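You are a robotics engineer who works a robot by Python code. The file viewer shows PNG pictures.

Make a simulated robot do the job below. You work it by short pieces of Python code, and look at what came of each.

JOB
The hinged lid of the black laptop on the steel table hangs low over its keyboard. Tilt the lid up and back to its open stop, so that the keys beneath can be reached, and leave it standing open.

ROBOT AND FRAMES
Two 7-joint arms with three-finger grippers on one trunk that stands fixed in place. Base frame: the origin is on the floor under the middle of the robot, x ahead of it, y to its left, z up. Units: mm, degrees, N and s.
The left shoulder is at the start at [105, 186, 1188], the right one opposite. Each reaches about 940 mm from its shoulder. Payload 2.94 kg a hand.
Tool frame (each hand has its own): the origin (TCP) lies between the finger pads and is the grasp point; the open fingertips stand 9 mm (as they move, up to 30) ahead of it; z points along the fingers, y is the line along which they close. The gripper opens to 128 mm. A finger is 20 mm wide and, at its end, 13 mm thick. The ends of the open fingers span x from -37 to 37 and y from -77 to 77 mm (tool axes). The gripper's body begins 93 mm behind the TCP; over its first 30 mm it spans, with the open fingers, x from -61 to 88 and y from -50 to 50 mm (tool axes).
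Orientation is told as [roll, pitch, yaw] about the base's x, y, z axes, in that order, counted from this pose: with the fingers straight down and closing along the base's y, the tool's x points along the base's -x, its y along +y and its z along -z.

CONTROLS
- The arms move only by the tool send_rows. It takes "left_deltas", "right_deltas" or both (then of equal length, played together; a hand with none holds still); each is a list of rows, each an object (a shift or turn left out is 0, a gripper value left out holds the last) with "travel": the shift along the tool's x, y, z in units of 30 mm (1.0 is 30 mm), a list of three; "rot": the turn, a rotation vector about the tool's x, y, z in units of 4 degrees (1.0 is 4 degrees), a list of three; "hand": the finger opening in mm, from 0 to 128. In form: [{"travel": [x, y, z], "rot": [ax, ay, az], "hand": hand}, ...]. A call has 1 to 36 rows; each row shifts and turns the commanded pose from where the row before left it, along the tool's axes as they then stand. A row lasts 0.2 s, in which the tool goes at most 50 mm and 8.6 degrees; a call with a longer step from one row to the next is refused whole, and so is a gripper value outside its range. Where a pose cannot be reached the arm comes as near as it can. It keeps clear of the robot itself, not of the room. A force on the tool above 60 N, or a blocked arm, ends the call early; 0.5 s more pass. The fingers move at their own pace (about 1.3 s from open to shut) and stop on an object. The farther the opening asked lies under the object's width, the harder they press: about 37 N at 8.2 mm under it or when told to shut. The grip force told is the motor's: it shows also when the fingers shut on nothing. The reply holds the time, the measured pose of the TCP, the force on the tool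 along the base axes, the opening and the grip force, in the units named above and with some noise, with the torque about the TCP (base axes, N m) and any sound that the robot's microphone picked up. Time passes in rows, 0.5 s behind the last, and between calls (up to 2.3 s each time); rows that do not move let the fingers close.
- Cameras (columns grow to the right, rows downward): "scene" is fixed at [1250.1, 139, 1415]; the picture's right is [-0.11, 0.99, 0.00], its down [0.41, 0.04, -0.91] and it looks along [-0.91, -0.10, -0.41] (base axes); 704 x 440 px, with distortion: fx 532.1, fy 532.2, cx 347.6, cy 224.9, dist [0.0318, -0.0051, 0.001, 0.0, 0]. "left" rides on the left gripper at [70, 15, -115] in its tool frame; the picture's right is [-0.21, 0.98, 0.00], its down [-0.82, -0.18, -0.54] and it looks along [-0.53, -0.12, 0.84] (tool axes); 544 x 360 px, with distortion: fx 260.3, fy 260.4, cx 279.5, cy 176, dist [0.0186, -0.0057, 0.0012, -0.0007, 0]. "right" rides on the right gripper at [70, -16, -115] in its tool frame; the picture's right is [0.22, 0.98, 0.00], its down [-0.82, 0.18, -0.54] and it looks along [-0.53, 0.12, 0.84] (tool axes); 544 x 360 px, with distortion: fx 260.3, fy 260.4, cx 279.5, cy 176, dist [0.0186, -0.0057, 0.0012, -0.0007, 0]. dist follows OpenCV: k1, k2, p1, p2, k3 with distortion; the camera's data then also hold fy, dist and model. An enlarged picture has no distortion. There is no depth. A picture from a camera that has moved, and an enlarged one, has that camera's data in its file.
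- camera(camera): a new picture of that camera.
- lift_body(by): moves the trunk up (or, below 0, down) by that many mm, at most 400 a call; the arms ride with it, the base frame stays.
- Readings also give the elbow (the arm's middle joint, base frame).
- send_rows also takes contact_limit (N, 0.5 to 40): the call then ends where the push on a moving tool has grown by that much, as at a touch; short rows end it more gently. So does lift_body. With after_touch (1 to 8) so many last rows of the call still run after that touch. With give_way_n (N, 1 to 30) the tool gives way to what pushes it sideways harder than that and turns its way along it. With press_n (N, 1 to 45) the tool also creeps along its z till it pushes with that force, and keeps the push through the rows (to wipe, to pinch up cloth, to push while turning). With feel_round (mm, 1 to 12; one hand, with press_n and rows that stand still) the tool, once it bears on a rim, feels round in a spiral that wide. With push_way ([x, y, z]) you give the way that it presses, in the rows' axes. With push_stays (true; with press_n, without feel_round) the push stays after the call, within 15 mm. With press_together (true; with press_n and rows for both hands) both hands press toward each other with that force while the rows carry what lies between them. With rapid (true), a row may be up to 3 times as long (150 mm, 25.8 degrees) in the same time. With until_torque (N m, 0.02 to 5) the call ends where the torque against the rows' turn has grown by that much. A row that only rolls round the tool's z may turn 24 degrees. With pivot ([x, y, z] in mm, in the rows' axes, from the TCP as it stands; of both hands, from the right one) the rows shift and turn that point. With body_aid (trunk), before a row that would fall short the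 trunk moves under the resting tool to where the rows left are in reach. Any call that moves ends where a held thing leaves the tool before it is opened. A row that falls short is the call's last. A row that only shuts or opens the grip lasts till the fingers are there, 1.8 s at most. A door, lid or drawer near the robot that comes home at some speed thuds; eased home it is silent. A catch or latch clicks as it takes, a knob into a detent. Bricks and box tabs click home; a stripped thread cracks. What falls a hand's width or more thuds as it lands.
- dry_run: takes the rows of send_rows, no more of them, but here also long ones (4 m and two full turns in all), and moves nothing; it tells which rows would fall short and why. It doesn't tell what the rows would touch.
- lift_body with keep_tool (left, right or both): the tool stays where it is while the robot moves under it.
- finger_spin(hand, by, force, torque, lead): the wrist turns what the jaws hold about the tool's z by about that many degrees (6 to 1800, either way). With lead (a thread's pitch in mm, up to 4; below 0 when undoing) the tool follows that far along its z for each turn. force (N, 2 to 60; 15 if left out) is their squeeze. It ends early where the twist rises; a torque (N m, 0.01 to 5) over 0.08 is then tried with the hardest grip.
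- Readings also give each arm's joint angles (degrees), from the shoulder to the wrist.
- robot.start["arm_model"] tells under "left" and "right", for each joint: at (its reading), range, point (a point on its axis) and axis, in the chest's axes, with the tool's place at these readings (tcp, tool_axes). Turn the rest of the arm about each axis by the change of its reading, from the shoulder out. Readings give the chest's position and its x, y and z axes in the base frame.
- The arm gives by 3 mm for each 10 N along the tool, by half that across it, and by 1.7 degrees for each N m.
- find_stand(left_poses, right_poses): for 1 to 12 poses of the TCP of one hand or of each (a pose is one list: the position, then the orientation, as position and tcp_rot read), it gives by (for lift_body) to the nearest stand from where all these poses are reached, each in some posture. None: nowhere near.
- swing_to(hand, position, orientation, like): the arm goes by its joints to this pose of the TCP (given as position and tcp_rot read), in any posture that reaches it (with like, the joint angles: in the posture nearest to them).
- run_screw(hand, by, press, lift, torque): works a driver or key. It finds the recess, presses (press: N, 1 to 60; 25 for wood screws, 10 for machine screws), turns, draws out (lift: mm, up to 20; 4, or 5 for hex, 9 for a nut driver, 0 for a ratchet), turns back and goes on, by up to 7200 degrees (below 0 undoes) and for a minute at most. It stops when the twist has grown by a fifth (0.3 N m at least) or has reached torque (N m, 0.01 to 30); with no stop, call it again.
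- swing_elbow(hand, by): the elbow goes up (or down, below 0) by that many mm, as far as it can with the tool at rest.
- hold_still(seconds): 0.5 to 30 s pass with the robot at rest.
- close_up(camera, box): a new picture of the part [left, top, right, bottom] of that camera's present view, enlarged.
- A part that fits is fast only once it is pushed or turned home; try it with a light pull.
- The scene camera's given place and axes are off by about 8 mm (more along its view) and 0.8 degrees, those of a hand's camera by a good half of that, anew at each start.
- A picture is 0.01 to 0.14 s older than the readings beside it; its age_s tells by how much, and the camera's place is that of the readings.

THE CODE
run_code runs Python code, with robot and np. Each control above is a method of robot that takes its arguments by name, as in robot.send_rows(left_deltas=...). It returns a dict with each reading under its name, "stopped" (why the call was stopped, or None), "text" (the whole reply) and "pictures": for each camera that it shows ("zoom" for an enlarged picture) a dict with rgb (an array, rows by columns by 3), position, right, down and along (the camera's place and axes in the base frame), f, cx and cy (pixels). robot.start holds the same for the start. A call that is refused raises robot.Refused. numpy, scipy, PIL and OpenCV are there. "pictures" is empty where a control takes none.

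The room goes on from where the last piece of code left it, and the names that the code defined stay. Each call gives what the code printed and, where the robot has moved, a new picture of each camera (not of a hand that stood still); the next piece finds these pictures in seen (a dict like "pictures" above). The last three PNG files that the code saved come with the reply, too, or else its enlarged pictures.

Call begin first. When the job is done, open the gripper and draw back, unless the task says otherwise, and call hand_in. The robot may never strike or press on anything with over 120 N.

Request:
begin()

```text
The code runs in /workdir/runs/start0.
time_s: 0.0
left_position: [413.3, 259.5, 1261.9]
left_tcp_rot: [-0.1, 0.0, 0.0]
left_force: [-0.9, 0.1, 0.4]
left_torque: [-0.02, 0.02, 0.04]
left_finger_gap: 128.1
left_grip_force: 0.1
left_joint angles: [159.9, 96.0, -84.9, 111.6, -51.6, 115.2, -123.1]
left_elbow: [233.3, 493.9, 1339.4]
right_position: [465.8, -153.0, 1262.0]
right_tcp_rot: [0.0, 0.0, -0.1]
right_force: [-0.3, 0.2, 0.1]
right_torque: [0.0, -0.01, -0.01]
right_finger_gap: 128.0
right_grip_force: 0.1
right_joint angles: [142.1, 76.8, -64.2, 104.6, -55.4, 115.2, -110.0]
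right_elbow: [340.3, -423.3, 1342.6]
trunk travel left (down, up): [-375.0, 172.0]
chest position: [61.4, -0.5, 1168.1]
chest axes: [[0.861, -0.0002, -0.5085], [0.0002, 1.0, 0.0], [0.5085, -0.0001, 0.861]]
at 0 s; pictures: scene, right, left
```

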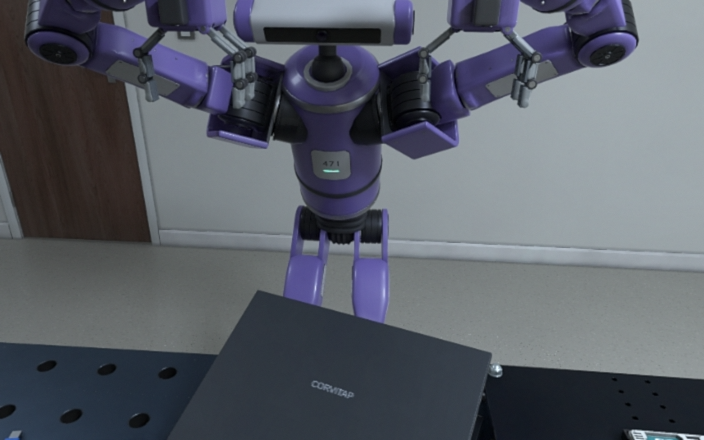

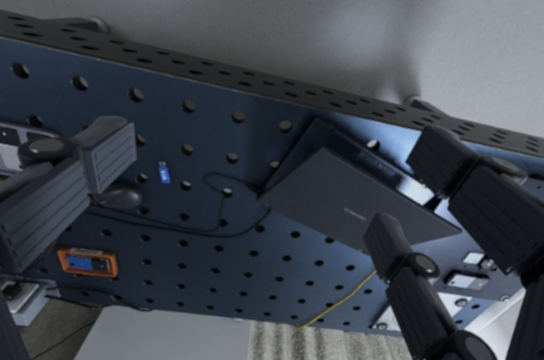

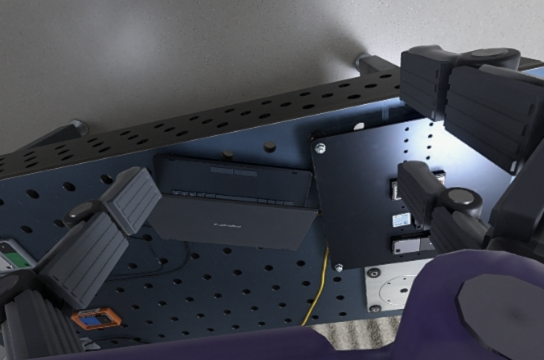

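```python
import cv2
from PIL import Image
print(robot.start.keys())
for k,v in robot.start['pictures'].items():
    print(k,{a:b for a,b in v.items() if a!='rgb'})
print(robot.start['arm_model'])
P0=robot.start['pictures']
z1=robot.close_up(camera='left',box=[130,130,350,275])
z2=robot.close_up(camera='right',box=[240,100,480,260])
z3=robot.close_up(camera='scene',box=[150,220,520,440])
for z in (z1,z2,z3):
    print({a:b for a,b in z['pictures']['zoom'].items() if a!='rgb'}, z['pictures']['zoom']['rgb'].shape)
```

```text
dict_keys(['stopped', 'text', 'time_s', 'left_position', 'left_tcp_rot', 'left_force', 'left_torque', 'left_finger_gap', 'left_grip_force', 'left_joint angles', 'left_elbow', 'right_position', 'right_tcp_rot', 'right_force', 'right_torque', 'right_finger_gap', 'right_grip_force', 'right_joint angles', 'right_elbow', 'trunk travel left (down, up)', 'chest position', 'chest axes', 'pictures', 'arm_model'])
scene {'position': array([1250.1,  139. , 1415. ]), 'right': array([-0.106 ,  0.9944,  0.    ]), 'down': array([ 0.407 ,  0.0434, -0.9124]), 'along': array([-0.9073, -0.0967, -0.4093]), 'f': 532.1, 'cx': 347.6, 'cy': 224.9, 'fy': 532.2, 'dist': array([ 0.0318, -0.0051,  0.001 ,  0.    ,  0.    ]), 'model': 'radial', 'age_s': 0.086}
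right {'position': array([ 393.2, -168. , 1378.4]), 'right': array([-2.125e-01,  9.771e-01,  3.000e-04]), 'down': array([0.8229, 0.1788, 0.5393]), 'along': array([ 0.5269,  0.1148, -0.8421]), 'f': 260.3, 'cx': 279.5, 'cy': 176.0, 'fy': 260.4, 'dist': array([ 0.0186, -0.0057,  0.0012, -0.0007,  0.    ]), 'model': 'radial', 'age_s': 0.028}
left {'position': array([ 342.8,  274.5, 1377.6]), 'right': array([ 0.2132,  0.9771, -0.    ]), 'down': array([ 0.8224, -0.1795,  0.5398]), 'along': array([ 0.5274, -0.1151, -0.8418]), 'f': 260.3, 'cx': 279.5, 'cy': 176.0, 'fy': 260.4, 'dist': array([ 0.0186, -0.0057,  0.0012, -0.0007,  0.    ]), 'model': 'radial', 'age_s': 0.022}
{'left': {'at': [159.94, 96.05, -84.9, 111.64, -51.58, 115.16, -123.1], 'range': [[-66.0, 170.0], [-23.0, 147.0], [-147.0, 147.0], [2.0, 144.0], [-164.0, 164.0], [-115.0, 115.0], [-172.0, 172.0]], 'point': [[20.0, 125.6, 0.0], [27.4, 186.2, 39.9], [34.6, 282.7, 90.5], [59.4, 493.4, 235.2], [86.8, 432.3, 324.9], [134.6, 259.2, 466.2], [162.6, 259.2, 418.9]], 'axis': [[0.0, -0.9553, -0.2955], [-0.9393, -0.1014, 0.3277], [-0.0663, -0.8837, -0.4634], [0.9655, 0.0603, -0.2532], [-0.2095, 0.7574, -0.6185], [0.721, 0.5469, 0.4255], [-0.5088, 0.0009, 0.8609]], 'slides': [False, False, False, False, False, False, False], 'tcp': [255.7, 259.0, 261.3], 'tool_axes': [[-0.8609, -0.001, -0.5088], [-0.0003, 1.0, -0.0013], [0.5088, -0.0009, -0.8609]]}, 'right': {'at': [142.12, 76.81, -64.15, 104.56, -55.41, 115.16, -109.96], 'range': [[-66.0, 170.0], [-23.0, 147.0], [-147.0, 147.0], [2.0, 144.0], [-164.0, 164.0], [-115.0, 115.0], [-172.0, 172.0]], 'point': [[20.0, -125.6, 0.0], [33.3, -187.2, 36.9], [67.2, -264.3, 106.3], [150.4, -422.5, 290.6], [166.3, -347.0, 371.7], [177.8, -152.7, 491.5], [205.7, -152.7, 444.1]], 'axis': [[0.0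, -0.9553, 0.2955], [0.7893, -0.1814, -0.5866], [0.3105, -0.7062, 0.6363], [-0.9413, -0.1351, 0.3095], [0.0503, 0.8502, 0.524], [-0.8092, 0.3422, -0.4776], [0.5084, 0.0006, -0.8611]], 'slides': [False, False, False, False, False, False, False], 'tcp': [298.8, -152.6, 286.5], 'tool_axes': [[-0.8611, 0.0009, -0.5084], [0.0005, 1.0, 0.001], [0.5084, 0.0006, -0.8611]]}}
{'position': array([ 342.8,  274.5, 1377.6]), 'right': array([ 0.2132,  0.9771, -0.    ]), 'down': array([ 0.8224, -0.1795,  0.5398]), 'along': array([ 0.5274, -0.1151, -0.8418]), 'f': 646.1, 'cx': 368.8, 'cy': 113.9, 'age_s': 0.022} (358, 544, 3)
{'position': array([ 393.2, -168. , 1378.4]), 'right': array([-2.125e-01,  9.771e-01,  3.000e-04]), 'down': array([0.8229, 0.1788, 0.5393]), 'along': array([ 0.5269,  0.1148, -0.8421]), 'f': 584.6, 'cx': 92.8, 'cy': 170.4, 'age_s': 0.028} (358, 544, 3)
{'position': array([1250.1,  139. , 1415. ]), 'right': array([-0.106 ,  0.9944,  0.    ]), 'down': array([ 0.407 ,  0.0434, -0.9124]), 'along': array([-0.9073, -0.0967, -0.4093]), 'f': 1016.4, 'cx': 375.7, 'cy': 21.3, 'age_s': 0.086} (442, 704, 3)
at 0 s; pictures: 002_zoom.png, 003_zoom.png, 004_zoom.png
```

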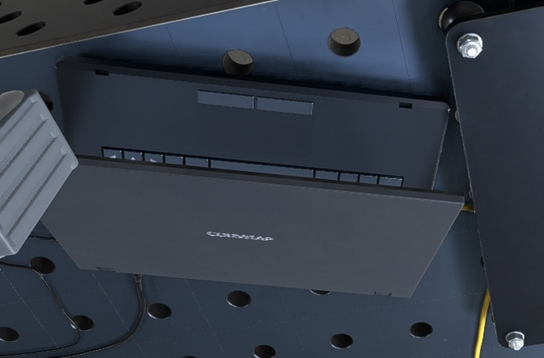

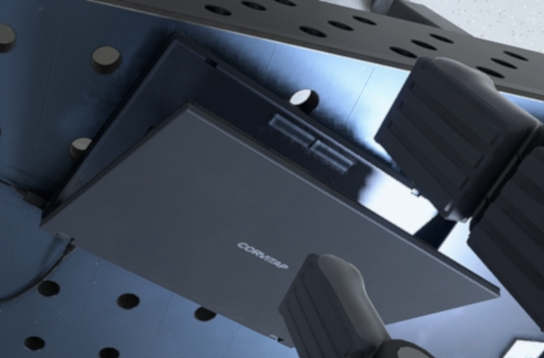

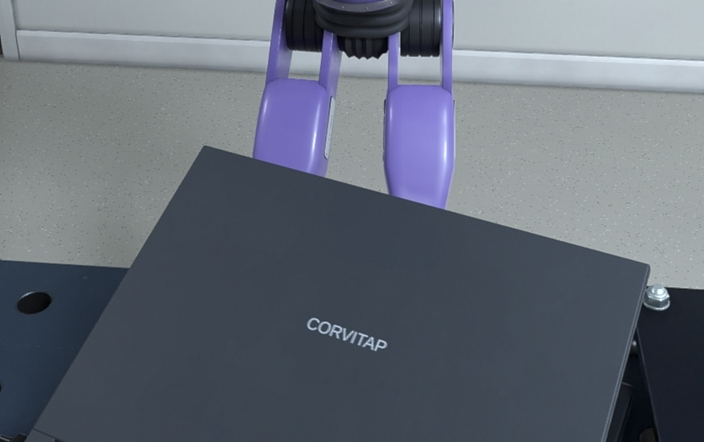

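```python
ZL,ZR,ZS=[z['pictures']['zoom'] for z in (z1,z2,z3)]
def ray(c,u,v):
    if 'dist' in c and c.get('dist') is not None:
        K=np.array([[c['f'],0,c['cx']],[0,c.get('fy',c['f']),c['cy']],[0,0,1.]])
        x,y=cv2.undistortPoints(np.array([[[u,v]]],float),K,np.array(c['dist'],float))[0,0]
    else:
        x,y=(u-c['cx'])/c['f'],(v-c['cy'])/c['f']
    d=np.array(c['along'])+x*np.array(c['right'])+y*np.array(c['down'])
    return np.array(c['position'],float),d/np.linalg.norm(d)
def tri(*obs):
    A=np.zeros((3,3));b=np.zeros(3);R=[]
    for c,u,v in obs:
        o,d=ray(c,u,v);M=np.eye(3)-np.outer(d,d);A+=M;b+=M@o;R.append((o,M))
    p=np.linalg.solve(A,b)
    return p,[round(float(np.linalg.norm(M@(p-o))),1) for o,M in R]
def proj(c,p):
    q=np.array(p,float)-c['position'];x,y,z=q@c['right'],q@c['down'],q@c['along']
    x/=z;y/=z
    if 'dist' in c:
        k1,k2,p1,p2,k3=c['dist'];r=x*x+y*y;s=1+k1*r+k2*r*r
        x,y=x*s+2*p1*x*y+p2*(r+2*x*x),y*s+p1*(r+2*y*y)+2*p2*x*y
    return np.array([c['cx']+c['f']*x,c['cy']+c['f']*y])
def onz(c,u,v,z):
    o,d=ray(c,u,v);return o+d*(z-o[2])/d[2]
np.set_printoptions(precision=1,suppress=True)
print('free -y',tri((ZS,205,146),(ZR,187,108)))
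print('free +y',tri((ZS,649,265),(ZR,500,294),(ZL,464,202)))
print('hinge -y',tri((ZL,80,268),(ZR,42,226)))
print('base front -y',tri((ZL,60,60),(ZR,177,35)))
print('logo',tri((ZS,347,334),(ZR,263,256),(ZL,240,236)))
print('buttons',tri((ZR,313,143),(ZL,255,103)))
print('hole',tri((ZR,303,100),(ZL,238,62)))
```

```text
free -y (array([568.1, -65. , 993.4]), [5.6, 5.6])
free +y (array([682.8, 269.9, 991.4]), [8.5, 4.0, 7.1])
hinge -y (array([ 781.3, -138.9,  883. ]), [2.0, 2.0])
base front -y (array([552.8, -54.5, 863.6]), [3.0, 3.0])
logo (array([721.1,  69.1, 946.1]), [5.8, 4.0, 5.1])
buttons (array([627.1, 106.5, 875. ]), [2.8, 2.8])
hole (array([598.2,  94. , 842.6]), [2.4, 2.4])
at 0 s; pictures: none, as the robot has not moved
```

```python
from scipy.spatial.transform import Rotation as Rot
R0=np.diag([-1.,1,-1])
def e2R(e): return Rot.from_euler('xyz',e,degrees=True).as_matrix()@R0
def R2e(R): return Rot.from_matrix(R@R0.T).as_euler('xyz',degrees=True)
def unit(v): v=np.array(v,float); return v/np.linalg.norm(v)
def frame(z,xhint):
    z=unit(z);x=np.array(xhint,float);x=unit(x-(x@z)*z);return np.column_stack([x,np.cross(z,x),z])
last=robot.start
def pose(h,r=None):
    r=r or last
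    return np.array(r[h+'_position'],float),e2R(r[h+'_tcp_rot'])
def rows_path(p,R,way,step=30,ang=6,hand=None):
    rows=[]
    for p1,R1 in way:
        p1=np.array(p1,float)
        rv=Rot.from_matrix(R.T@R1).as_rotvec(degrees=True)
        n=int(max(1,np.ceil(np.linalg.norm(p1-p)/step),np.ceil(np.linalg.norm(rv)/ang)))
        dp=(p1-p)/n
        for i in range(n):
            row={'travel':(R.T@dp/30).tolist(),'rot':(rv/n/4).tolist()}
            if hand is not None: row['hand']=hand
            rows.append(row)
            R=R@Rot.from_rotvec(rv/n,degrees=True).as_matrix()
        p=p1
    return rows
def show(r,hs=('left','right')):
    print('t',r.get('time_s'),'stopped',r['stopped'])
    for h in hs:
        print(h,r[h+'_position'],r[h+'_tcp_rot'],'F',r[h+'_force'],'T',r[h+'_torque'],'gap',r[h+'_finger_gap'],r[h+'_grip_force'],'q',r[h+'_joint angles'],'elb',r[h+'_elbow'])
U=unit([0.946,-0.324,0]); V=np.array([-U[1],U[0],0]); Z=np.array([0,0,1.])
H=np.array([838,29,878.])
def arc(a,r,s=0,n=0):
    a=np.radians(a); e=-U*np.cos(a)+Z*np.sin(a); nn=U*np.sin(a)+Z*np.cos(a)
    return H+e*r+nn*n+V*s
for hand in ('left','right'):
  for s in (0,-120):
    for xh in ((0,0,1),(0,0,-1)):
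        poses=[]
        for a,pit in ((27,0),(60,0),(90,10),(120,20),(135,25)):
            z=U*np.cos(np.radians(pit))-Z*np.sin(np.radians(pit))
            poses.append(list(arc(a,235,s,-10))+list(R2e(frame(z,xh))))
        poses=[[float(x) for x in p] for p in poses]
        r=robot.find_stand(**{hand+'_poses':poses})
        print(hand,s,xh,r['text'])
```

```text
solution.py:74: UserWarning: Gimbal lock detected. Setting third angle to zero since it is not possible to uniquely determine all angles.
left 0 (0, 0, 1) by: None
left 0 (0, 0, -1) by: None
left -120 (0, 0, 1) by: None
left -120 (0, 0, -1) by: None
right 0 (0, 0, 1) by: None
right 0 (0, 0, -1) by: None
right -120 (0, 0, 1) by: -100.0
right -120 (0, 0, -1) by: -100.0
at 0 s; pictures: scene
```

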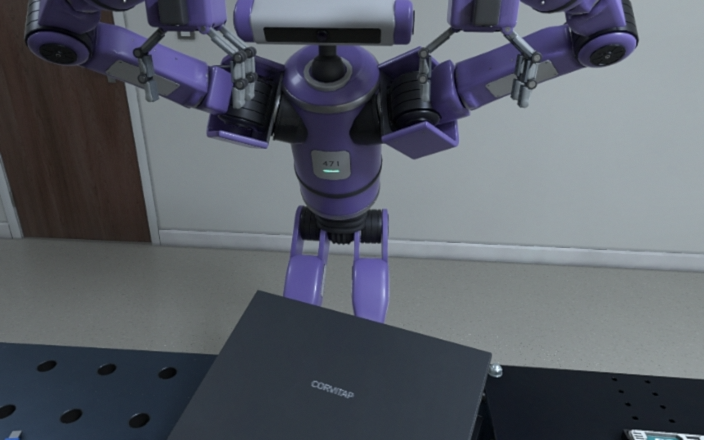

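```python
import warnings; warnings.filterwarnings('ignore')
from scipy.optimize import least_squares
AM=robot.start['arm_model']
def chest(r=None):
    r=r or last
    return np.array(r['chest position'],float),np.array(r['chest axes'],float).T
def fk(h,q,ch=None):
    m=AM[h];c,C=ch or chest()
    R=np.eye(3);t=np.zeros(3);pts=[]
    for i in range(7):
        a=unit(m['axis'][i]);p=np.array(m['point'][i])
        pts.append(c+C@(R@p+t))
        Ri=Rot.from_rotvec(a*np.radians(q[i]-m['at'][i])).as_matrix()
        t=t+R@(p-Ri@p);R=R@Ri
    return c+C@(R@np.array(m['tcp'])+t),C@R@np.array(m['tool_axes']).T,np.array(pts)
for h in ('left','right'):
    p,R,pts=fk(h,AM[h]['at']);print(p,R2e(R));print(pts)
for hand in ('left','right'):
  for s in (0,-120):
    for a in (27,60,90,110,120,135):
        out=[]
        for pit in (-15,0,15,30):
            z=U*np.cos(np.radians(pit))-Z*np.sin(np.radians(pit))
            P=[float(x) for x in list(arc(a,235,s,-10))+list(R2e(frame(z,(0,0,-1))))]
            out.append(robot.find_stand(**{hand+'_poses':[P]})['by'])
        print(hand,s,a,arc(a,235,s,-10),out)
```

```text
[ 414.5  258.4 1263.1] [-0.1 -0.   0. ]
[[  78.6  125.1 1157.9]
 [ 105.3  185.7 1188.5]
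 [ 137.3  282.2 1228.4]
 [ 232.2  492.9 1340.4]
 [ 301.4  431.8 1403.7]
 [ 414.4  258.6 1501.1]
 [ 414.5  258.6 1446.1]]
[ 464.3 -153.2 1262.8] [ 0.   0.  -0.1]
[[  78.6 -126.1 1157.9]
 [ 108.8 -187.7 1182.9]
 [ 173.3 -264.8 1225.5]
 [ 338.6 -423.1 1341.8]
 [ 393.5 -347.6 1403.6]
 [ 464.4 -153.3 1500.9]
 [ 464.3 -153.3 1445.9]]
left 0 27 [635.6  98.3 975.8] [0.0, 0.0, 0.0, 0.0]
left 0 60 [ 718.6   69.9 1076.5] [0.0, 0.0, 0.0, 0.0]
left 0 90 [ 828.5   32.2 1113. ] [0.0, 0.0, 0.0, 0.0]
left 0 110 [ 905.1    6.  1102.2] [-200.0, -100.0, -100.0, 0.0]
left 0 120 [ 941.    -6.3 1086.5] [-300.0, -200.0, -200.0, -100.0]
left 0 135 [ 988.5  -22.6 1051.2] [-300.0, -300.0, -200.0, None]
left -120 27 [596.7 -15.2 975.8] [0.0, 0.0, 0.0, 0.0]
left -120 60 [ 679.8  -43.6 1076.5] [0.0, 0.0, 0.0, 0.0]
left -120 90 [ 789.7  -81.3 1113. ] [0.0, 0.0, 0.0, 0.0]
left -120 110 [ 866.3 -107.5 1102.2] [-200.0, -100.0, -100.0, 0.0]
left -120 120 [ 902.1 -119.8 1086.5] [-300.0, -200.0, -100.0, -100.0]
left -120 135 [ 949.6 -136.1 1051.2] [-300.0, -300.0, -200.0, None]
right 0 27 [635.6  98.3 975.8] [0.0, 0.0, 0.0, 0.0]
right 0 60 [ 718.6   69.9 1076.5] [0.0, 0.0, 0.0, 0.0]
right 0 90 [ 828.5   32.2 1113. ] [-100.0, -100.0, -100.0, 0.0]
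right 0 110 [ 905.1    6.  1102.2] [-300.0, -200.0, -100.0, 0.0]
right 0 120 [ 941.    -6.3 1086.5] [-300.0, -200.0, -100.0, None]
right 0 135 [ 988.5  -22.6 1051.2] [-300.0, -300.0, None, None]
right -120 27 [596.7 -15.2 975.8] [0.0, 0.0, 0.0, 0.0]
right -120 60 [ 679.8  -43.6 1076.5] [0.0, 0.0, 0.0, 0.0]
right -120 90 [ 789.7  -81.3 1113. ] [0.0, 0.0, 0.0, 0.0]
right -120 110 [ 866.3 -107.5 1102.2] [-100.0, 0.0, 0.0, 0.0]
right -120 120 [ 902.1 -119.8 1086.5] [-200.0, -200.0, -100.0, -100.0]
right -120 135 [ 949.6 -136.1 1051.2] [-300.0, -300.0, -200.0, -100.0]
at 0 s; pictures: scene
```

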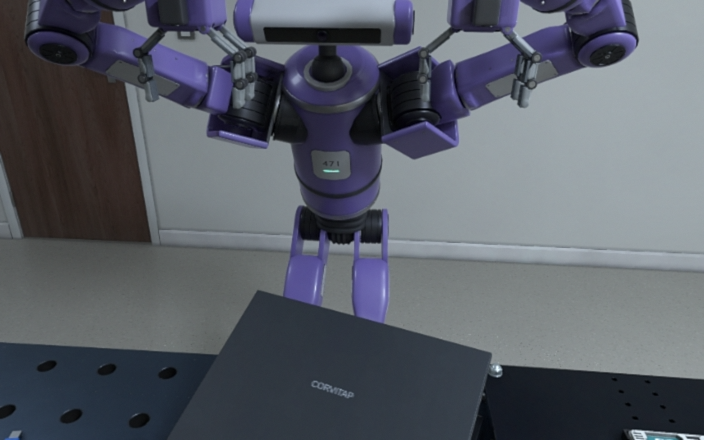

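```python
last=robot.lift_body(by=-100)
show(last);print(last['text'])
```

```text
t 1.8 stopped None
left [416.1, 257.8, 1159.4] [-0.2, 0.2, 0.1] F [0.9, -0.1, -0.7] T [0.0, -0.01, -0.01] gap 128.1 0.1 q [170.4, 98.1, -89.8, 114.9, -50.5, 115.0, -121.2] elb [245.6, 501.5, 1242.1]
right [464.1, -153.9, 1163.0] [0.2, -0.3, 0.0] F [0.0, 0.3, 0.7] T [0.02, -0.01, -0.02] gap 128.0 0.1 q [147.8, 79.0, -64.1, 108.3, -54.1, 114.8, -107.1] elb [350.7, -430.9, 1241.3]
time_s: 1.8
left_position: [416.1, 257.8, 1159.4]
left_tcp_rot: [-0.2, 0.2, 0.1]
left_force: [0.9, -0.1, -0.7]
left_torque: [0.0, -0.01, -0.01]
left_finger_gap: 128.1
left_grip_force: 0.1
left_joint angles: [170.4, 98.1, -89.8, 114.9, -50.5, 115.0, -121.2]
left_elbow: [245.6, 501.5, 1242.1]
right_position: [464.1, -153.9, 1163.0]
right_tcp_rot: [0.2, -0.3, 0.0]
right_force: [0.0, 0.3, 0.7]
right_torque: [0.02, -0.01, -0.02]
right_finger_gap: 128.0
right_grip_force: 0.1
right_joint angles: [147.8, 79.0, -64.1, 108.3, -54.1, 114.8, -107.1]
right_elbow: [350.7, -430.9, 1241.3]
trunk travel left (down, up): [-275.0, 272.0]
chest position: [77.4, -0.6, 1075.7]
chest axes: [[0.8125, 0.0, -0.583], [0.0, 1.0, 0.0001], [0.583, -0.0001, 0.8125]]
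at 2 s; pictures: scene, right, left
```

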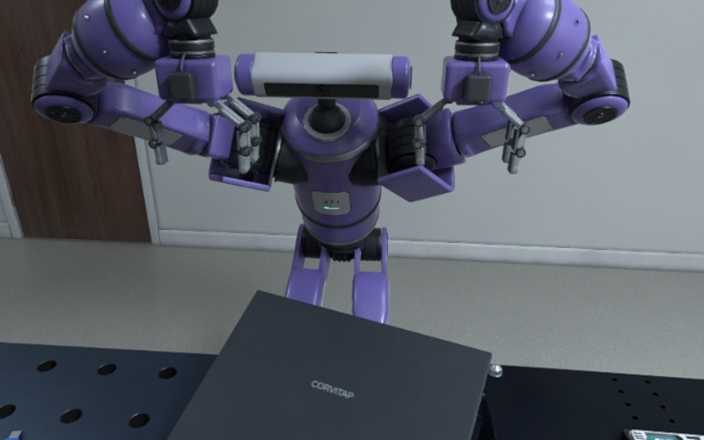

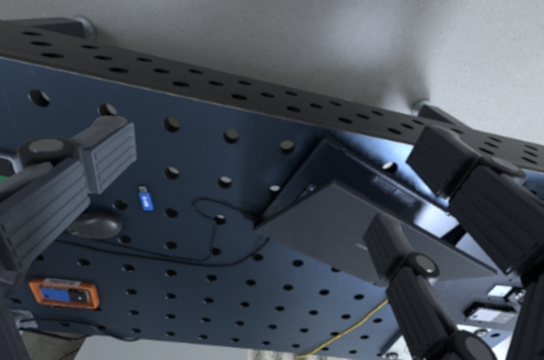

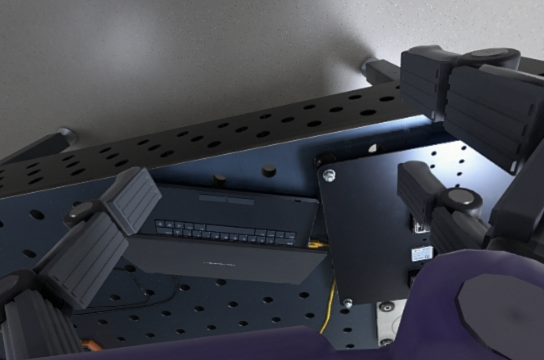

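```python
def ik(h,p,R,q0,ch=None,w=0.02):
    rg=np.array(AM[h]['range']);q0=np.clip(np.array(q0,float),rg[:,0]+1,rg[:,1]-1)
    def f(q):
        pp,RR,_=fk(h,q,ch)
        return np.r_[pp-p,4*Rot.from_matrix(RR.T@R).as_rotvec(degrees=True),w*(q-q0)]
    s=least_squares(f,q0,bounds=(rg[:,0]+.5,rg[:,1]-.5),max_nfev=60)
    return s.x,np.linalg.norm(s.fun[:6])
def pitchz(pit,yaw=-19):
    a,b=np.radians(pit),np.radians(yaw)
    return np.array([np.cos(a)*np.cos(b),np.cos(a)*np.sin(b),-np.sin(a)])
rng=np.random.default_rng(0)
def sols(h,p,R,n=14,ch=None):
    rg=np.array(AM[h]['range']);out=[]
    for i in range(n):
        q0=last[h+'_joint angles'] if i==0 else rng.uniform(rg[:,0],rg[:,1])
        q,e=ik(h,p,R,q0,ch)
        if e<2:
            pts=fk(h,q,ch)[2];print('  ',q.round(0),'elbow',pts[3].round(0),'margin',np.min(np.minimum(q-rg[:,0],rg[:,1]-q)).round(0))
for xh in ((0,0,1),(0,0,-1)):
    R=frame(pitchz(10),xh);p=np.array([540,135,1000.])
    print('left',xh,R2e(R));sols('left',p,R)
```

```text
left (0, 0, 1) [ -0.  80. 161.]
left (0, 0, -1) [ -0. -80. -19.]
at 2 s; pictures: none, as the robot has not moved
```

```python
def chest_at(by):
    t=np.radians(30.6-0.05*by);x=61.4-0.155*by;z=1168.1+0.925*by
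    return np.array([x,-0.5,z]),np.array([[np.cos(t),0,-np.sin(t)],[0,1,0],[np.sin(t),0,np.cos(t)]]).T
for h,yaw,s in (('left',-35,0),('right',0,-60)):
  for xh in ((0,0,1),(0,0,-1)):
    R=frame(pitchz(10,yaw),xh);p=arc(27,235,s,-25)-R[:,2]*60
    print(h,xh,p,R2e(R));sols(h,p,R,10)
```

```text
left (0, 0, 1) [580.8 134.4 972.8] [  0.  80. 145.]
   [ 130.  105. -115.  143.  -32.  -32.  -59.] elbow [ 230.  530. 1158.] margin 1.0
   [-38. 115.  56. 137. -30. -31. -55.] elbow [ 224.  523. 1164.] margin 7.0
   [  49.   14.   25.  142. -130.   81.  -14.] elbow [227. 254. 719.] margin 2.0
   [-65. 114.  83. 136. -29. -30. -59.] elbow [ 220.  527. 1151.] margin 1.0
   [  35.   83.   -3.  141. -159.   29.   60.] elbow [195. 544. 989.] margin 3.0
   [ 46.  22.  21. 141.  51. -74. 171.] elbow [215. 304. 727.] margin 1.0
   [  1. 126.  13. 139. 140.  38. 143.] elbow [ 244.  490. 1224.] margin 5.0
   [ 53.   6.  30. 142.  48. -89. 159.] elbow [242. 197. 719.] margin 2.0
   [ 87. 105. -68. 143. 156.  30. 115.] elbow [ 224.  536. 1138.] margin 1.0
left (0, 0, -1) [580.8 134.4 972.8] [ -0. -80. -35.]
   [  37.   57.    8.  141. -135.   45. -158.] elbow [188. 484. 849.] margin 3.0
   [ 43.  29.  18. 141.  51. -68.  -3.] elbow [206. 346. 741.] margin 3.0
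   [101. 106. -83. 143. 153.  30. -63.] elbow [ 226.  534. 1145.] margin 1.0
   [  35.   85.   -5.  141. -163.   28. -115.] elbow [ 197.  546. 1006.] margin 1.0
   [ 42.  34.  16. 141.  51. -63.   1.] elbow [200. 377. 756.] margin 3.0
   [  48.   17.   24.  141. -130.   79.  168.] elbow [222. 272. 721.] margin 3.0
   [  58.   -2.   36.  142. -134.   96.  152.] elbow [257. 147. 728.] margin 2.0
right (0, 0, 1) [550.6  43.8 972.8] [  0.  80. 180.]
   [ 147.   35. -111.  138. -151.  114.  138.] elbow [ 468. -182. 1215.] margin 1.0
   [ 169.   21. -130.  138.   43.  -97.  -18.] elbow [ 388.  -80. 1320.] margin 1.0
   [ 147.   35. -111.  138. -151.  114.  138.] elbow [ 468. -181. 1215.] margin 1.0
   [ 82.  25. -54. 138. 151. 114.  56.] elbow [ 401. -228.  833.] margin 1.0
   [ 147.   35. -111.  138.   29. -114.  -42.] elbow [ 468. -181. 1215.] margin 1.0
   [ 42. -22. -31. 136. 128.  69.   7.] elbow [126. -18. 742.] margin 1.0
right (0, 0, -1) [550.6  43.8 972.8] [  0. -80.   0.]
   [ 147.   35. -111.  138. -151.  114.  -42.] elbow [ 468. -181. 1215.] margin 1.0
   [ 42. -22. -31. 136. -52. -69.   7.] elbow [126. -18. 742.] margin 1.0
   [ 150.   34. -114.  138.   31. -113.  141.] elbow [ 461. -171. 1231.] margin 2.0
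   [  75.   20.  -49.  138.  -35. -109.   48.] elbow [ 367. -209.  796.] margin 6.0
   [ 52.  -8. -34. 136. -49. -83.  19.] elbow [203. -87. 724.] margin 8.0
   [  64.    8.  -41.  137.  137.   98. -147.] elbow [ 294. -159.  745.] margin 7.0
   [ 42. -22. -31. 136. -52. -69.   7.] elbow [126. -18. 742.] margin 1.0
at 2 s; pictures: none, as the robot has not moved
```

```python
last=robot.lift_body(by=150)
show(last);print(last['chest position'],last['chest axes'])
RL=frame(pitchz(15,-25),V);pL=arc(27,235,0,-25)-RL[:,2]*110+Z*30
print('left',pL,R2e(RL));sols('left',pL,RL,10)
RR=frame(pitchz(15,45),Z);pR=np.array([540,-260,1060.])
print('right',pR,R2e(RR));sols('right',pR,RR,10)
```

```text
t 4.2 stopped None
left [415.4, 259.1, 1308.6] [-0.2, 0.0, -0.1] F [-0.2, -0.1, 0.2] T [0.02, -0.01, -0.02] gap 128.1 0.1 q [149.0, 94.5, -77.9, 110.1, -52.8, 115.2, -123.7] elb [229.0, 490.8, 1385.6]
right [464.0, -152.6, 1310.9] [0.1, 0.1, -0.1] F [0.7, 0.4, 0.4] T [-0.01, 0.01, -0.01] gap 128.0 0.1 q [137.6, 75.5, -63.7, 102.8, -56.4, 115.1, -111.4] elb [330.5, -419.2, 1389.2]
[50.0, 0.5, 1214.9] [[0.8908, 0.0, -0.4545], [0.0, 1.0, 0.0], [0.4545, 0.0, 0.8908]]
left [ 532.9  145.4 1020.9] [  75.    -1.5 -114.6]
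   [ 26.  70. -17. 143.   3. -43. -27.] elbow [ 143.  526. 1056.] margin 1.0
   [ -32.  146.   19.  140.  145.   67. -121.] elbow [ 310.  407. 1377.] margin 1.0
   [ 21.  52.  -6. 143.  17. -46. -53.] elbow [109. 476. 968.] margin 1.0
   [ 25.  68. -15. 143.   5. -43. -30.] elbow [ 138.  521. 1044.] margin 1.0
   [ 24.  66. -14. 143.   6. -43. -32.] elbow [ 135.  518. 1037.] margin 1.0
   [ 23.  62. -11. 143.  10. -44. -39.] elbow [ 127.  508. 1015.] margin 1.0
right [ 540. -260. 1060.] [   0.   75. -135.]
   [ 115.  116. -119.  125.   49.   22. -148.] elbow [ 122. -544. 1306.] margin 19.0
   [ 141.   29.  143.  124.  113.  114. -163.] elbow [ 436. -199. 1368.] margin 1.0
   [ -5.  87.  18. 122. 151. -15. 107.] elbow [  77. -563. 1187.] margin 13.0
   [  48.  116.  -54.  125. -116.  -27.   23.] elbow [ 140. -533. 1334.] margin 19.0
   [  78.  115.  -83.  126. -122.  -24.   26.] elbow [ 131. -539. 1321.] margin 18.0
   [ 145.  119. -146.  124.   34.   18. -136.] elbow [ 108. -549. 1281.] margin 1.0
   [  88.  115.  -92.  126.   56.   24. -153.] elbow [ 129. -541. 1317.] margin 18.0
   [ -6.  88.  19. 122. -23.  14. -79.] elbow [  79. -563. 1195.] margin 22.0
   [  51.  116.  -57.  125.   63.   27. -157.] elbow [ 139. -534. 1332.] margin 15.0
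at 4 s; pictures: scene, right, left
```

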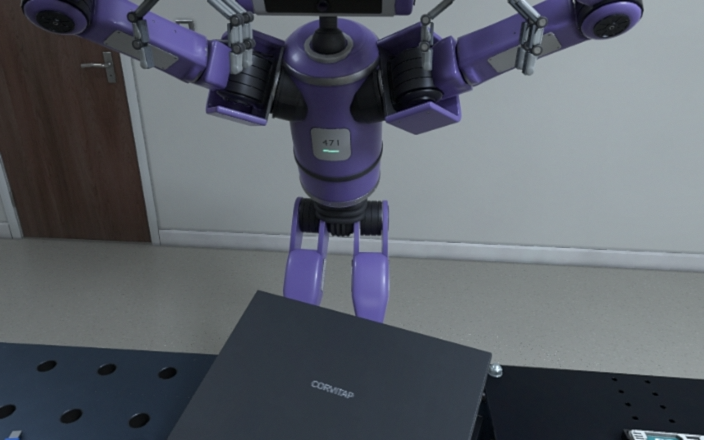

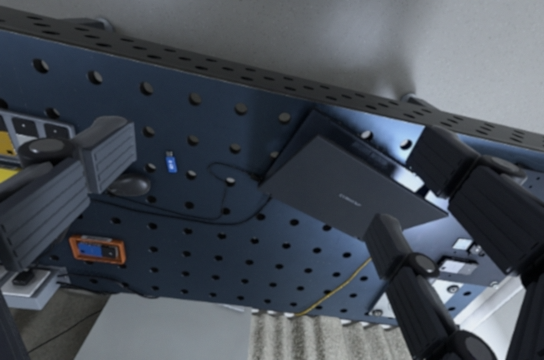

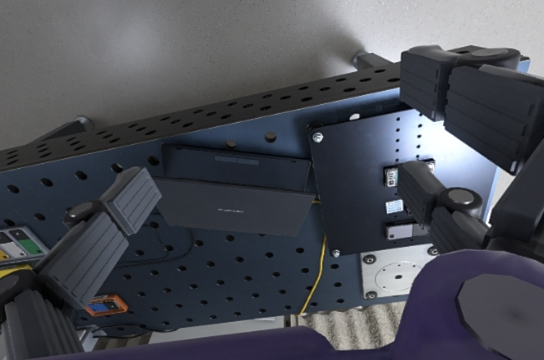

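```python
def fl(x): return [float(a) for a in x]
pR=np.array([540,-270,1150.])
q,e=ik('right',pR,RR,[-6,88,19,122,-23,14,-79]);print(q,e)
last=robot.swing_to(hand='right',position=fl(pR),orientation=fl(R2e(RR)),like=fl(q));show(last)
last=robot.send_rows(left_deltas=[{'hand':0}]);show(last,['left'])
RL=frame(pitchz(15,-35),V);pL=np.array([620,170,1200.])
q,e=ik('left',pL,RL,[26,70,-17,143,3,-43,-27]);print(q,e)
last=robot.swing_to(hand='left',position=fl(pL),orientation=fl(R2e(RL)),like=fl(q));show(last)
```

```text
[-21.8  91.4  44.8 122.2 -29.4  19.5 -61.1] 0.015195819080811964
t 10.1 stopped None
left [416.2, 258.9, 1309.6] [-0.2, 0.0, -0.1] F [-0.2, -0.3, -0.5] T [0.0, 0.0, -0.01] gap 128.1 0.1 q [147.5, 94.5, -76.7, 110.3, -52.9, 115.2, -123.6] elb [233.3, 490.9, 1387.2]
right [539.1, -269.8, 1149.5] [0.2, 74.9, -134.6] F [0.2, 0.1, -1.1] T [0.03, 0.0, 0.04] gap 128.0 0.0 q [-18.8, 90.5, 42.2, 122.4, -33.0, 20.1, -58.1] elb [70.2, -565.0, 1235.0]
t 15.2 stopped None
left [416.4, 258.9, 1309.5] [-0.2, 0.0, -0.1] F [1.1, 0.2, -0.1] T [-0.03, -0.01, -0.02] gap 0.0 0.1 q [147.5, 94.5, -76.7, 110.3, -52.9, 115.2, -123.6] elb [233.3, 490.9, 1387.2]
[ 52.7  96.7 -17.6 127.9  55.7 -22.7 -41.1] 0.03312370314821818
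t 19.5 stopped None
left [619.6, 170.6, 1200.0] [75.0, -4.3, -124.0] F [0.3, -0.5, -0.2] T [0.04, 0.02, 0.0] gap 0.0 0.0 q [53.5, 97.1, -18.7, 127.9, 55.7, -22.1, -40.8] elb [195.6, 545.7, 1250.6]
right [540.2, -270.2, 1150.0] [0.6, 75.0, -134.4] F [0.6, -0.9, 0.3] T [0.0, 0.03, 0.02] gap 128.0 0.1 q [-19.6, 90.7, 42.7, 122.3, -31.7, 20.0, -59.5] elb [68.3, -562.0, 1236.4]
at 20 s; pictures: scene, right, left
```

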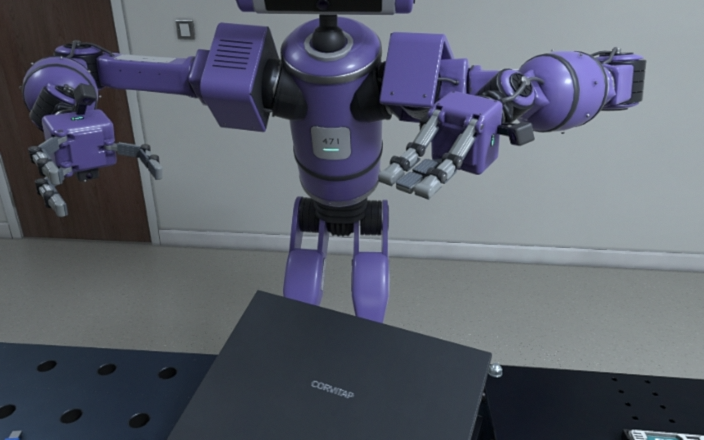

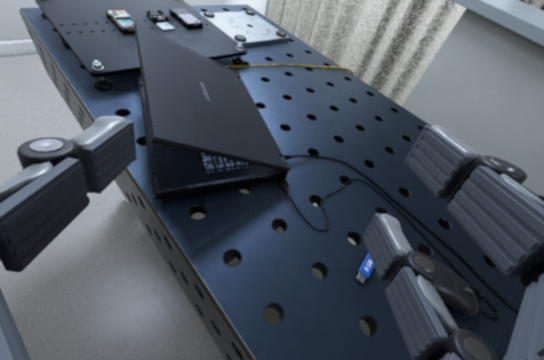

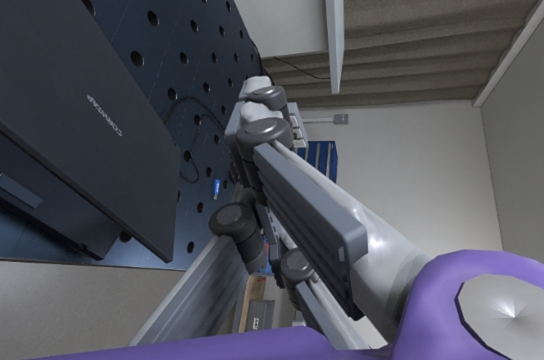

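```python
S1=dict(seen)
zr=robot.close_up(camera='right',box=[110,90,310,222])['pictures']['zoom']
zr2=robot.close_up(camera='right',box=[90,0,290,132])['pictures']['zoom']
zl=robot.close_up(camera='left',box=[0,120,240,280])['pictures']['zoom']
```

```text
at 22 s; pictures: 119_zoom.png, 120_zoom.png, 121_zoom.png
```

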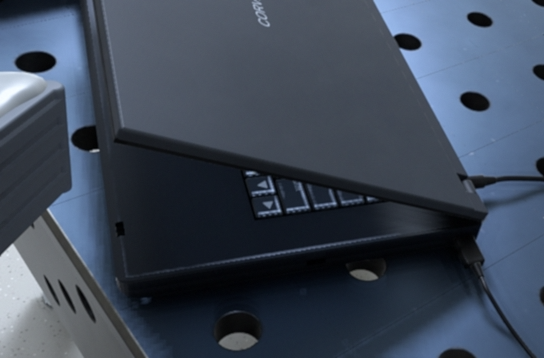

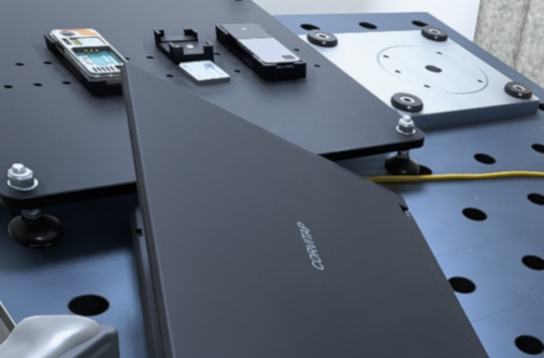

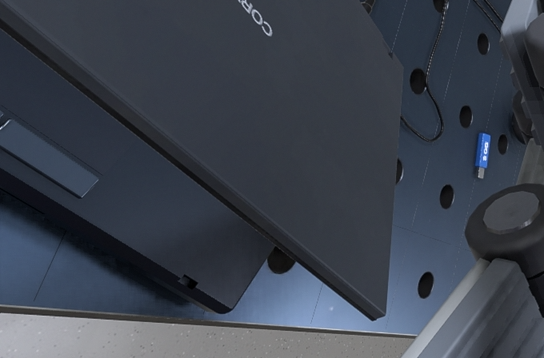

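```python
print('free -y',tri((ZR,187,108),(zr,122,128),(zl,386,314)))
print('free +y',tri((ZR,500,294),(ZL,464,202),(zr2,127,61)))
print('hinge -y',tri((ZL,80,268),(ZR,42,226),(zr,486,212),(zl,403,67)))
print('hinge +y',tri((ZL,411,297),(zr2,401,195)))
print('base front -y top',tri((ZR,177,37),(zr,124,280),(zl,231,311)))
print('latch slot -y',tri((ZL,102,73),(ZR,211,63),(zr,120,229),(zl,189,281)))
print('usb',tri((zl,483,150),(S1['right'],366,266),(P0['right'],165,174)))
print('hole',tri((zr,238,328),(zl,280,258)))
for u,v in ((247,178),(254,219)): print('keys',onz(zr,u,v,872))
print('btn',onz(zl,100,178,872),onz(zl,81,198,872))
```

```text
free -y (array([564.4, -51. , 989.4]), [8.4, 8.8, 4.5])
free +y (array([676.2, 273.8, 999.5]), [8.8, 3.7, 6.4])
hinge -y (array([ 778.6, -130.7,  884.3]), [5.8, 8.8, 8.3, 7.9])
hinge +y (array([882.2, 203.3, 897.6]), [0.1, 0.1])
base front -y top (array([552.1, -46.4, 869. ]), [9.2, 9.4, 4.4])
latch slot -y (array([566.6, -11.2, 873.4]), [5.7, 8.5, 9.6, 8.8])
usb (array([ 774.8, -354. ,  845. ]), [3.3, 9.5, 11.6])
hole (array([594.4, -91.3, 843.8]), [2.1, 2.1])
keys [652.7  -0.1 872. ]
keys [636.6 -36.4 872. ]
btn [616.9  69.2 872. ] [604.5  73.7 872. ]
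at 22 s; pictures: none, as the robot has not moved
```

```python
U=unit([0.946,-0.324,0]); V=np.array([-U[1],U[0],0])
E0=np.array([620,111,992.])
RL=frame(pitchz(8,-19),V)
p,R=pose('left')
pA=E0-U*75;pA[2]=1000
pM=np.array([575,140,1110.])
rows=rows_path(p,R,[(pM,frame(pitchz(15,-30),V)),(pA,RL)],step=25)
print(robot.dry_run(left_deltas=rows)['text'])
```

```text
every row is in reach
at 24 s; pictures: scene
```

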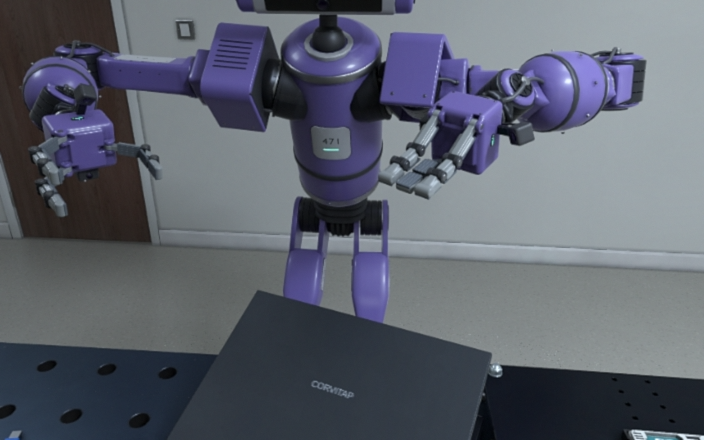

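```python
last=robot.send_rows(left_deltas=rows);show(last,['left'])
p,R=pose('right')
RR2=frame(pitchz(0,62),Z);pR2=np.array([510,-200,1030.])
rows=rows_path(p,R,[(pR2,RR2)],step=25)
d=robot.dry_run(right_deltas=rows);print(d['text'])
if 'every row' in d['text']:
    last=robot.send_rows(right_deltas=rows);show(last,['right'])
```

```text
t 28.4 stopped None
left [548.5, 134.2, 1000.7] [82.0, 0.2, -109.0] F [0.1, 0.4, 0.3] T [-0.01, -0.03, 0.02] gap 0.0 0.0 q [23.6, 53.2, -20.2, 139.2, -13.8, -43.1, -31.8] elb [121.9, 471.0, 968.2]
every row is in reach
t 30.3 stopped None
right [510.3, -199.6, 1030.8] [-145.9, 89.6, 96.1] F [0.1, -0.7, 0.3] T [-0.01, 0.01, -0.01] gap 128.0 0.0 q [12.1, 64.4, 4.2, 115.6, -28.7, 37.4, -89.4] elb [79.8, -522.9, 1043.6]
at 30 s; pictures: scene, right, left
```

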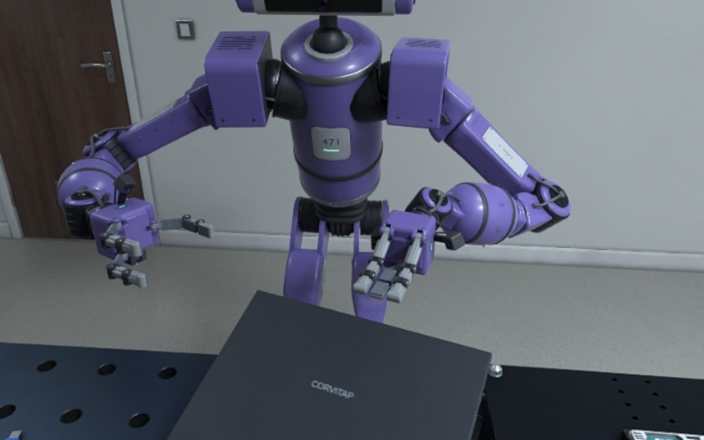

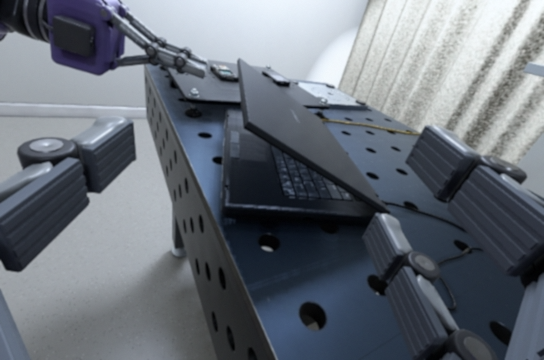

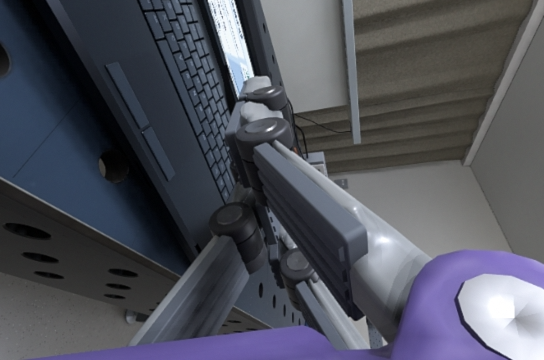

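```python
S2=dict(seen)
a1=robot.close_up(camera='right',box=[130,30,310,150])['pictures']['zoom']
a2=robot.close_up(camera='right',box=[200,100,420,245])['pictures']['zoom']
a3=robot.close_up(camera='scene',box=[320,220,480,320])['pictures']['zoom']
p,R=pose('left')
for dz in (0,10,20,30):
    for dx in (-37,37):
        q=p+R@np.array([dx,0,dz]);print(dx,dz,proj(a1,q),proj(a3,q))
```

```text
-37 0 [194.3 130.6] [225.5 268.5]
37 0 [209.6  98.8] [427.5 315.3]
-37 10 [215.7 137.5] [214.3 285.1]
37 10 [227.9 104.9] [417.9 332.9]
-37 20 [236.8 144.2] [202.9 302. ]
37 20 [246.  110.9] [408.1 350.9]
-37 30 [257.5 150.8] [191.3 319.2]
37 30 [263.9 116.9] [398.1 369.3]
at 33 s; pictures: 128_zoom.png, 129_zoom.png, 130_zoom.png
```

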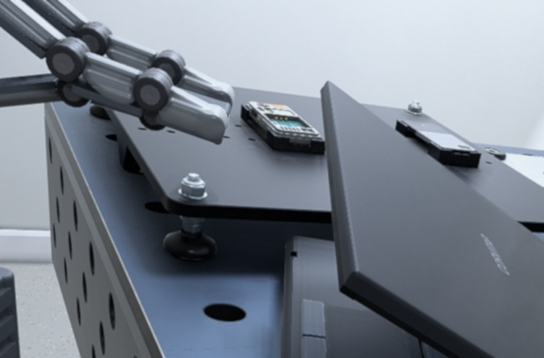

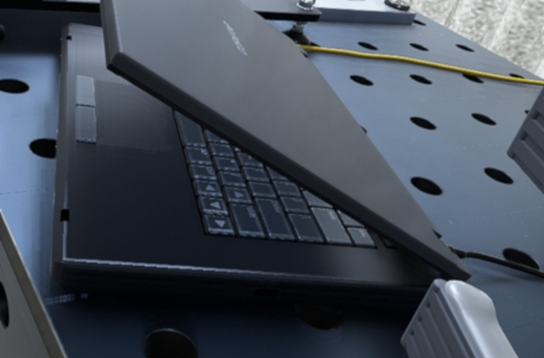

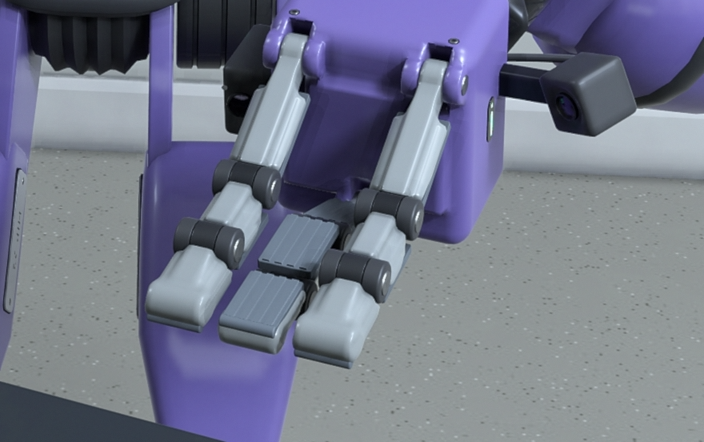

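```python
pl,Rl=pose('left')
OBS={
'f-':[('s',ZS,205,146),('r',ZR,187,108),('r',zr,122,128),('l',zl,386,314),('r',a1,357,270),('r',a2,122,52)],
'f+':[('s',ZS,649,265),('r',ZR,500,294),('l',ZL,464,202),('r',zr2,127,61),('r',a1,328,81)],
'logo':[('s',ZS,347,334),('r',ZR,263,256),('l',ZL,240,236),('r',zr2,311,246),('r',a1,495,255),('r',a2,235,38)],
'h-':[('l',ZL,80,268),('r',ZR,42,226),('r',zr,486,212),('l',zl,403,67),('r',a2,471,274)],
'h+':[('l',ZL,411,297),('r',zr2,401,195)],
'slot-':[('l',ZL,102,73),('r',ZR,211,63),('r',zr,120,229),('l',zl,189,281),('r',a2,65,215)],
'slot+':[('l',ZL,405,105),('r',a1,294,254),('r',a2,69,38)],
'b-':[('r',ZR,177,37),('r',zr,124,280),('l',zl,231,311),('r',a2,62,261)],
'btn':[('r',ZR,313,143),('l',ZL,255,103),('r',a2,85,106),('l',S2['left'],140,127)],
'hole':[('r',ZR,303,100),('l',ZL,238,62),('r',a1,224,312),('r',a2,12,86)],
'nut':[('s',ZS,657,289),('l',ZL,473,46),('r',zr2,17,167),('r',a1,193,177)],
'nut2':[('l',ZL,517,343),('r',zr2,406,118),('r',a1,415,102)],
'usb':[('l',zl,483,150),('r',S1['right'],366,264),('r',P0['right'],165,174)],
'key':[('r',zr,254,219),('r',a2,204,234)],
'fi-':[('r',zr,114,140),('r',a1,340,291),('r',a2,104,66),('l',zl,373,320)],
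}
names=list(OBS)
X0=np.array([tri(*[o[1:] for o in OBS[n]])[0] for n in names])
def corr(c,d):
    C=np.column_stack([c['right'],c['down'],c['along']]);C2=C@Rot.from_rotvec(d[3:],degrees=True).as_matrix()
    c2=dict(c);c2['position']=c['position']+C@d[:3];c2['right'],c2['down'],c2['along']=C2.T;return c2
def res(x):
    D={'s':x[0:6],'r':x[6:12],'l':x[12:18]};tip=x[18];X=x[19:].reshape(-1,3);r=[]
    def add(k,c,u,v,P,sig=1.2):
        c2=corr(c,D[k]);r.extend((proj(c2,P)-[u,v])/c['f']*np.linalg.norm(P-c2['position'])/sig)
    for n,P in zip(names,X):
        for k,c,u,v in OBS[n]: add(k,c,u,v,P)
    add('s',a3,147,314,pl+Rl@[-37,0,tip],2);add('s',a3,351,368,pl+Rl@[37,0,tip],2);add('r',a1,221,143,pl+Rl@[-37,0,tip],2)
    add('s',a3,567,106,pl+Rl@[70,15,-115],4)
    r.extend(D['s']/[8,8,12,.8,.8,.8]);r.extend(D['r']/[4,4,5,.5,.5,.5]);r.extend(D['l']/[4,4,5,.5,.5,.5]);r.append((tip-20)/10)
    return np.array(r)
s=least_squares(res,np.r_[np.zeros(18),20,X0.ravel()],loss='soft_l1')
DC={'s':s.x[0:6],'r':s.x[6:12],'l':s.x[12:18]};print(DC,'tip',s.x[18],'rms',np.sqrt(np.mean(s.fun**2)))
PT=dict(zip(names,s.x[19:].reshape(-1,3)))
for n in names: print(n,PT[n])
print(np.linalg.norm(PT['f+']-PT['f-']),np.linalg.norm(PT['h-']-PT['f-']),np.linalg.norm(PT['h+']-PT['f+']))
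```

```text
{'s': array([ 0.8, -1.4, -7.9,  0.1,  1.2, -0.5]), 'r': array([ 3.1,  0.7,  7.3, -0. ,  0.7,  0. ]), 'l': array([ 8.5,  1.6,  7.2, -0.3, -0.3,  0.4])} tip 23.213656330252615 rms 10.757288361259338
f- [566.9 -52.9 993.2]
f+ [684.8 279.5 994.4]
logo [721.1  79.2 947.7]
h- [ 779.9 -130.2  887. ]
h+ [898.8 203.9 889.5]
slot- [570.7 -10.3 874.7]
slot+ [660.3 244.3 877.8]
b- [555.2 -47.6 873.9]
btn [627.6 113.5 877.5]
hole [573.2 116.4 893.8]
nut [599.8 309.6 909.5]
nut2 [885.1 303.6 975.6]
usb [ 770.6 -347.1  854.7]
key [643.6 -45.6 875.5]
fi- [562.1 -51.4 985.5]
352.73375906003105 250.2430825777599 249.99327006939288
at 33 s; pictures: none, as the robot has not moved
```

```python
for n in ('hole','nut2'): OBS.pop(n)
names=list(OBS)
X0=np.array([PT[n] for n in names])
s=least_squares(res,np.r_[np.zeros(18),20,X0.ravel()],loss='soft_l1')
DC={'s':s.x[0:6],'r':s.x[6:12],'l':s.x[12:18]};print(DC,'tip',s.x[18],'rms',np.sqrt(np.mean(s.fun**2)))
PT=dict(zip(names,s.x[19:].reshape(-1,3)))
i=0
for n in names:
    k=2*len(OBS[n]);print(n,PT[n],np.abs(s.fun[i:i+k]).max().round(1));i+=k
print(s.fun[i:])
print(np.linalg.norm(PT['f+']-PT['f-']),np.linalg.norm(PT['h-']-PT['f-']),np.linalg.norm(PT['h+']-PT['f+']))
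```

```text
{'s': array([  1.9,  -1.8, -11.3,   0.1,   1.1,  -0.3]), 'r': array([ 2.3, -0.1,  6.4, -0.1,  0.7,  0. ]), 'l': array([ 9.7,  1.5,  5.1, -0.3, -0.3,  0.4])} tip 22.438203825116293 rms 0.6459008688651764
f- [566.2 -53.  993.8] 0.5
f+ [685.1 280.9 994.1] 1.5
logo [721.2  79.8 947.8] 0.7
h- [ 780.1 -130.1  887.3] 1.6
h+ [899.9 205.2 889. ] 0.1
slot- [570.4 -10.  874.8] 0.8
slot+ [660.6 245.6 877.4] 0.5
b- [554.6 -47.5 874.2] 0.6
btn [627.6 114.2 877.4] 1.6
nut [599.8 311.  908.9] 1.2
usb [ 770.5 -347.3  855.2] 1.1
key [643.2 -45.4 875.8] 0.0
fi- [561.5 -51.4 986.1] 0.9
[-0.3 -0.2 -0.7 -1.   0.4 -1.2 -1.2  2.2  0.2 -0.2 -0.9  0.2  1.4 -0.4
  0.6 -0.   1.3 -0.2  1.4  0.   2.4  0.4  1.  -0.7 -0.6  0.7  0.2]
354.4489794393369 251.0610675955612 250.8890971627876
at 33 s; pictures: none, as the robot has not moved
```

```python
V=unit([0.3355,0.942,0]);U=np.array([V[1],-V[0],0]);YAW=np.degrees(np.arctan2(U[1],U[0]))
H=np.array([833,40,880.])
def lpose(a,r=235,pit=8,n=0,s=0,cp=(0,11,20)):
    R=frame(pitchz(pit,YAW),V)
    return arc(a,r,s,n)-R@np.array(cp,float),R
p1,R1=lpose(21.5)
p,R=pose('left')
pa=p1-U*60
print(p1,pa)
rows=rows_path(p,R,[(pa,R1),(p1,R1)],step=15)
last=robot.send_rows(left_deltas=rows,contact_limit=4);show(last,['left'])
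last=robot.hold_still(seconds=1.5);show(last,['left']);F0=np.array(last['left_force'])
b1=robot.close_up(camera='right',box=[150,40,330,160])['pictures']['zoom']
```

```text
[606.9 120.5 958. ] [550.4 140.6 958. ]
t 39.2 stopped None
left [608.9, 121.7, 957.1] [81.9, 0.2, -109.6] F [0.3, 0.4, 0.0] T [0.01, -0.02, -0.02] gap 0.0 0.0 q [30.5, 48.5, -24.0, 126.0, -15.0, -36.3, -32.1] elb [155.1, 446.3, 948.8]
t 40.9 stopped None
left [608.6, 122.0, 957.2] [81.9, 0.2, -109.6] F [-0.3, -0.4, -0.4] T [0.02, 0.01, -0.01] gap 0.0 0.0 q [30.5, 48.6, -24.0, 126.1, -15.0, -36.3, -32.1] elb [155.1, 446.3, 948.8]
at 41 s; pictures: scene, right, left, 133_zoom.png
```

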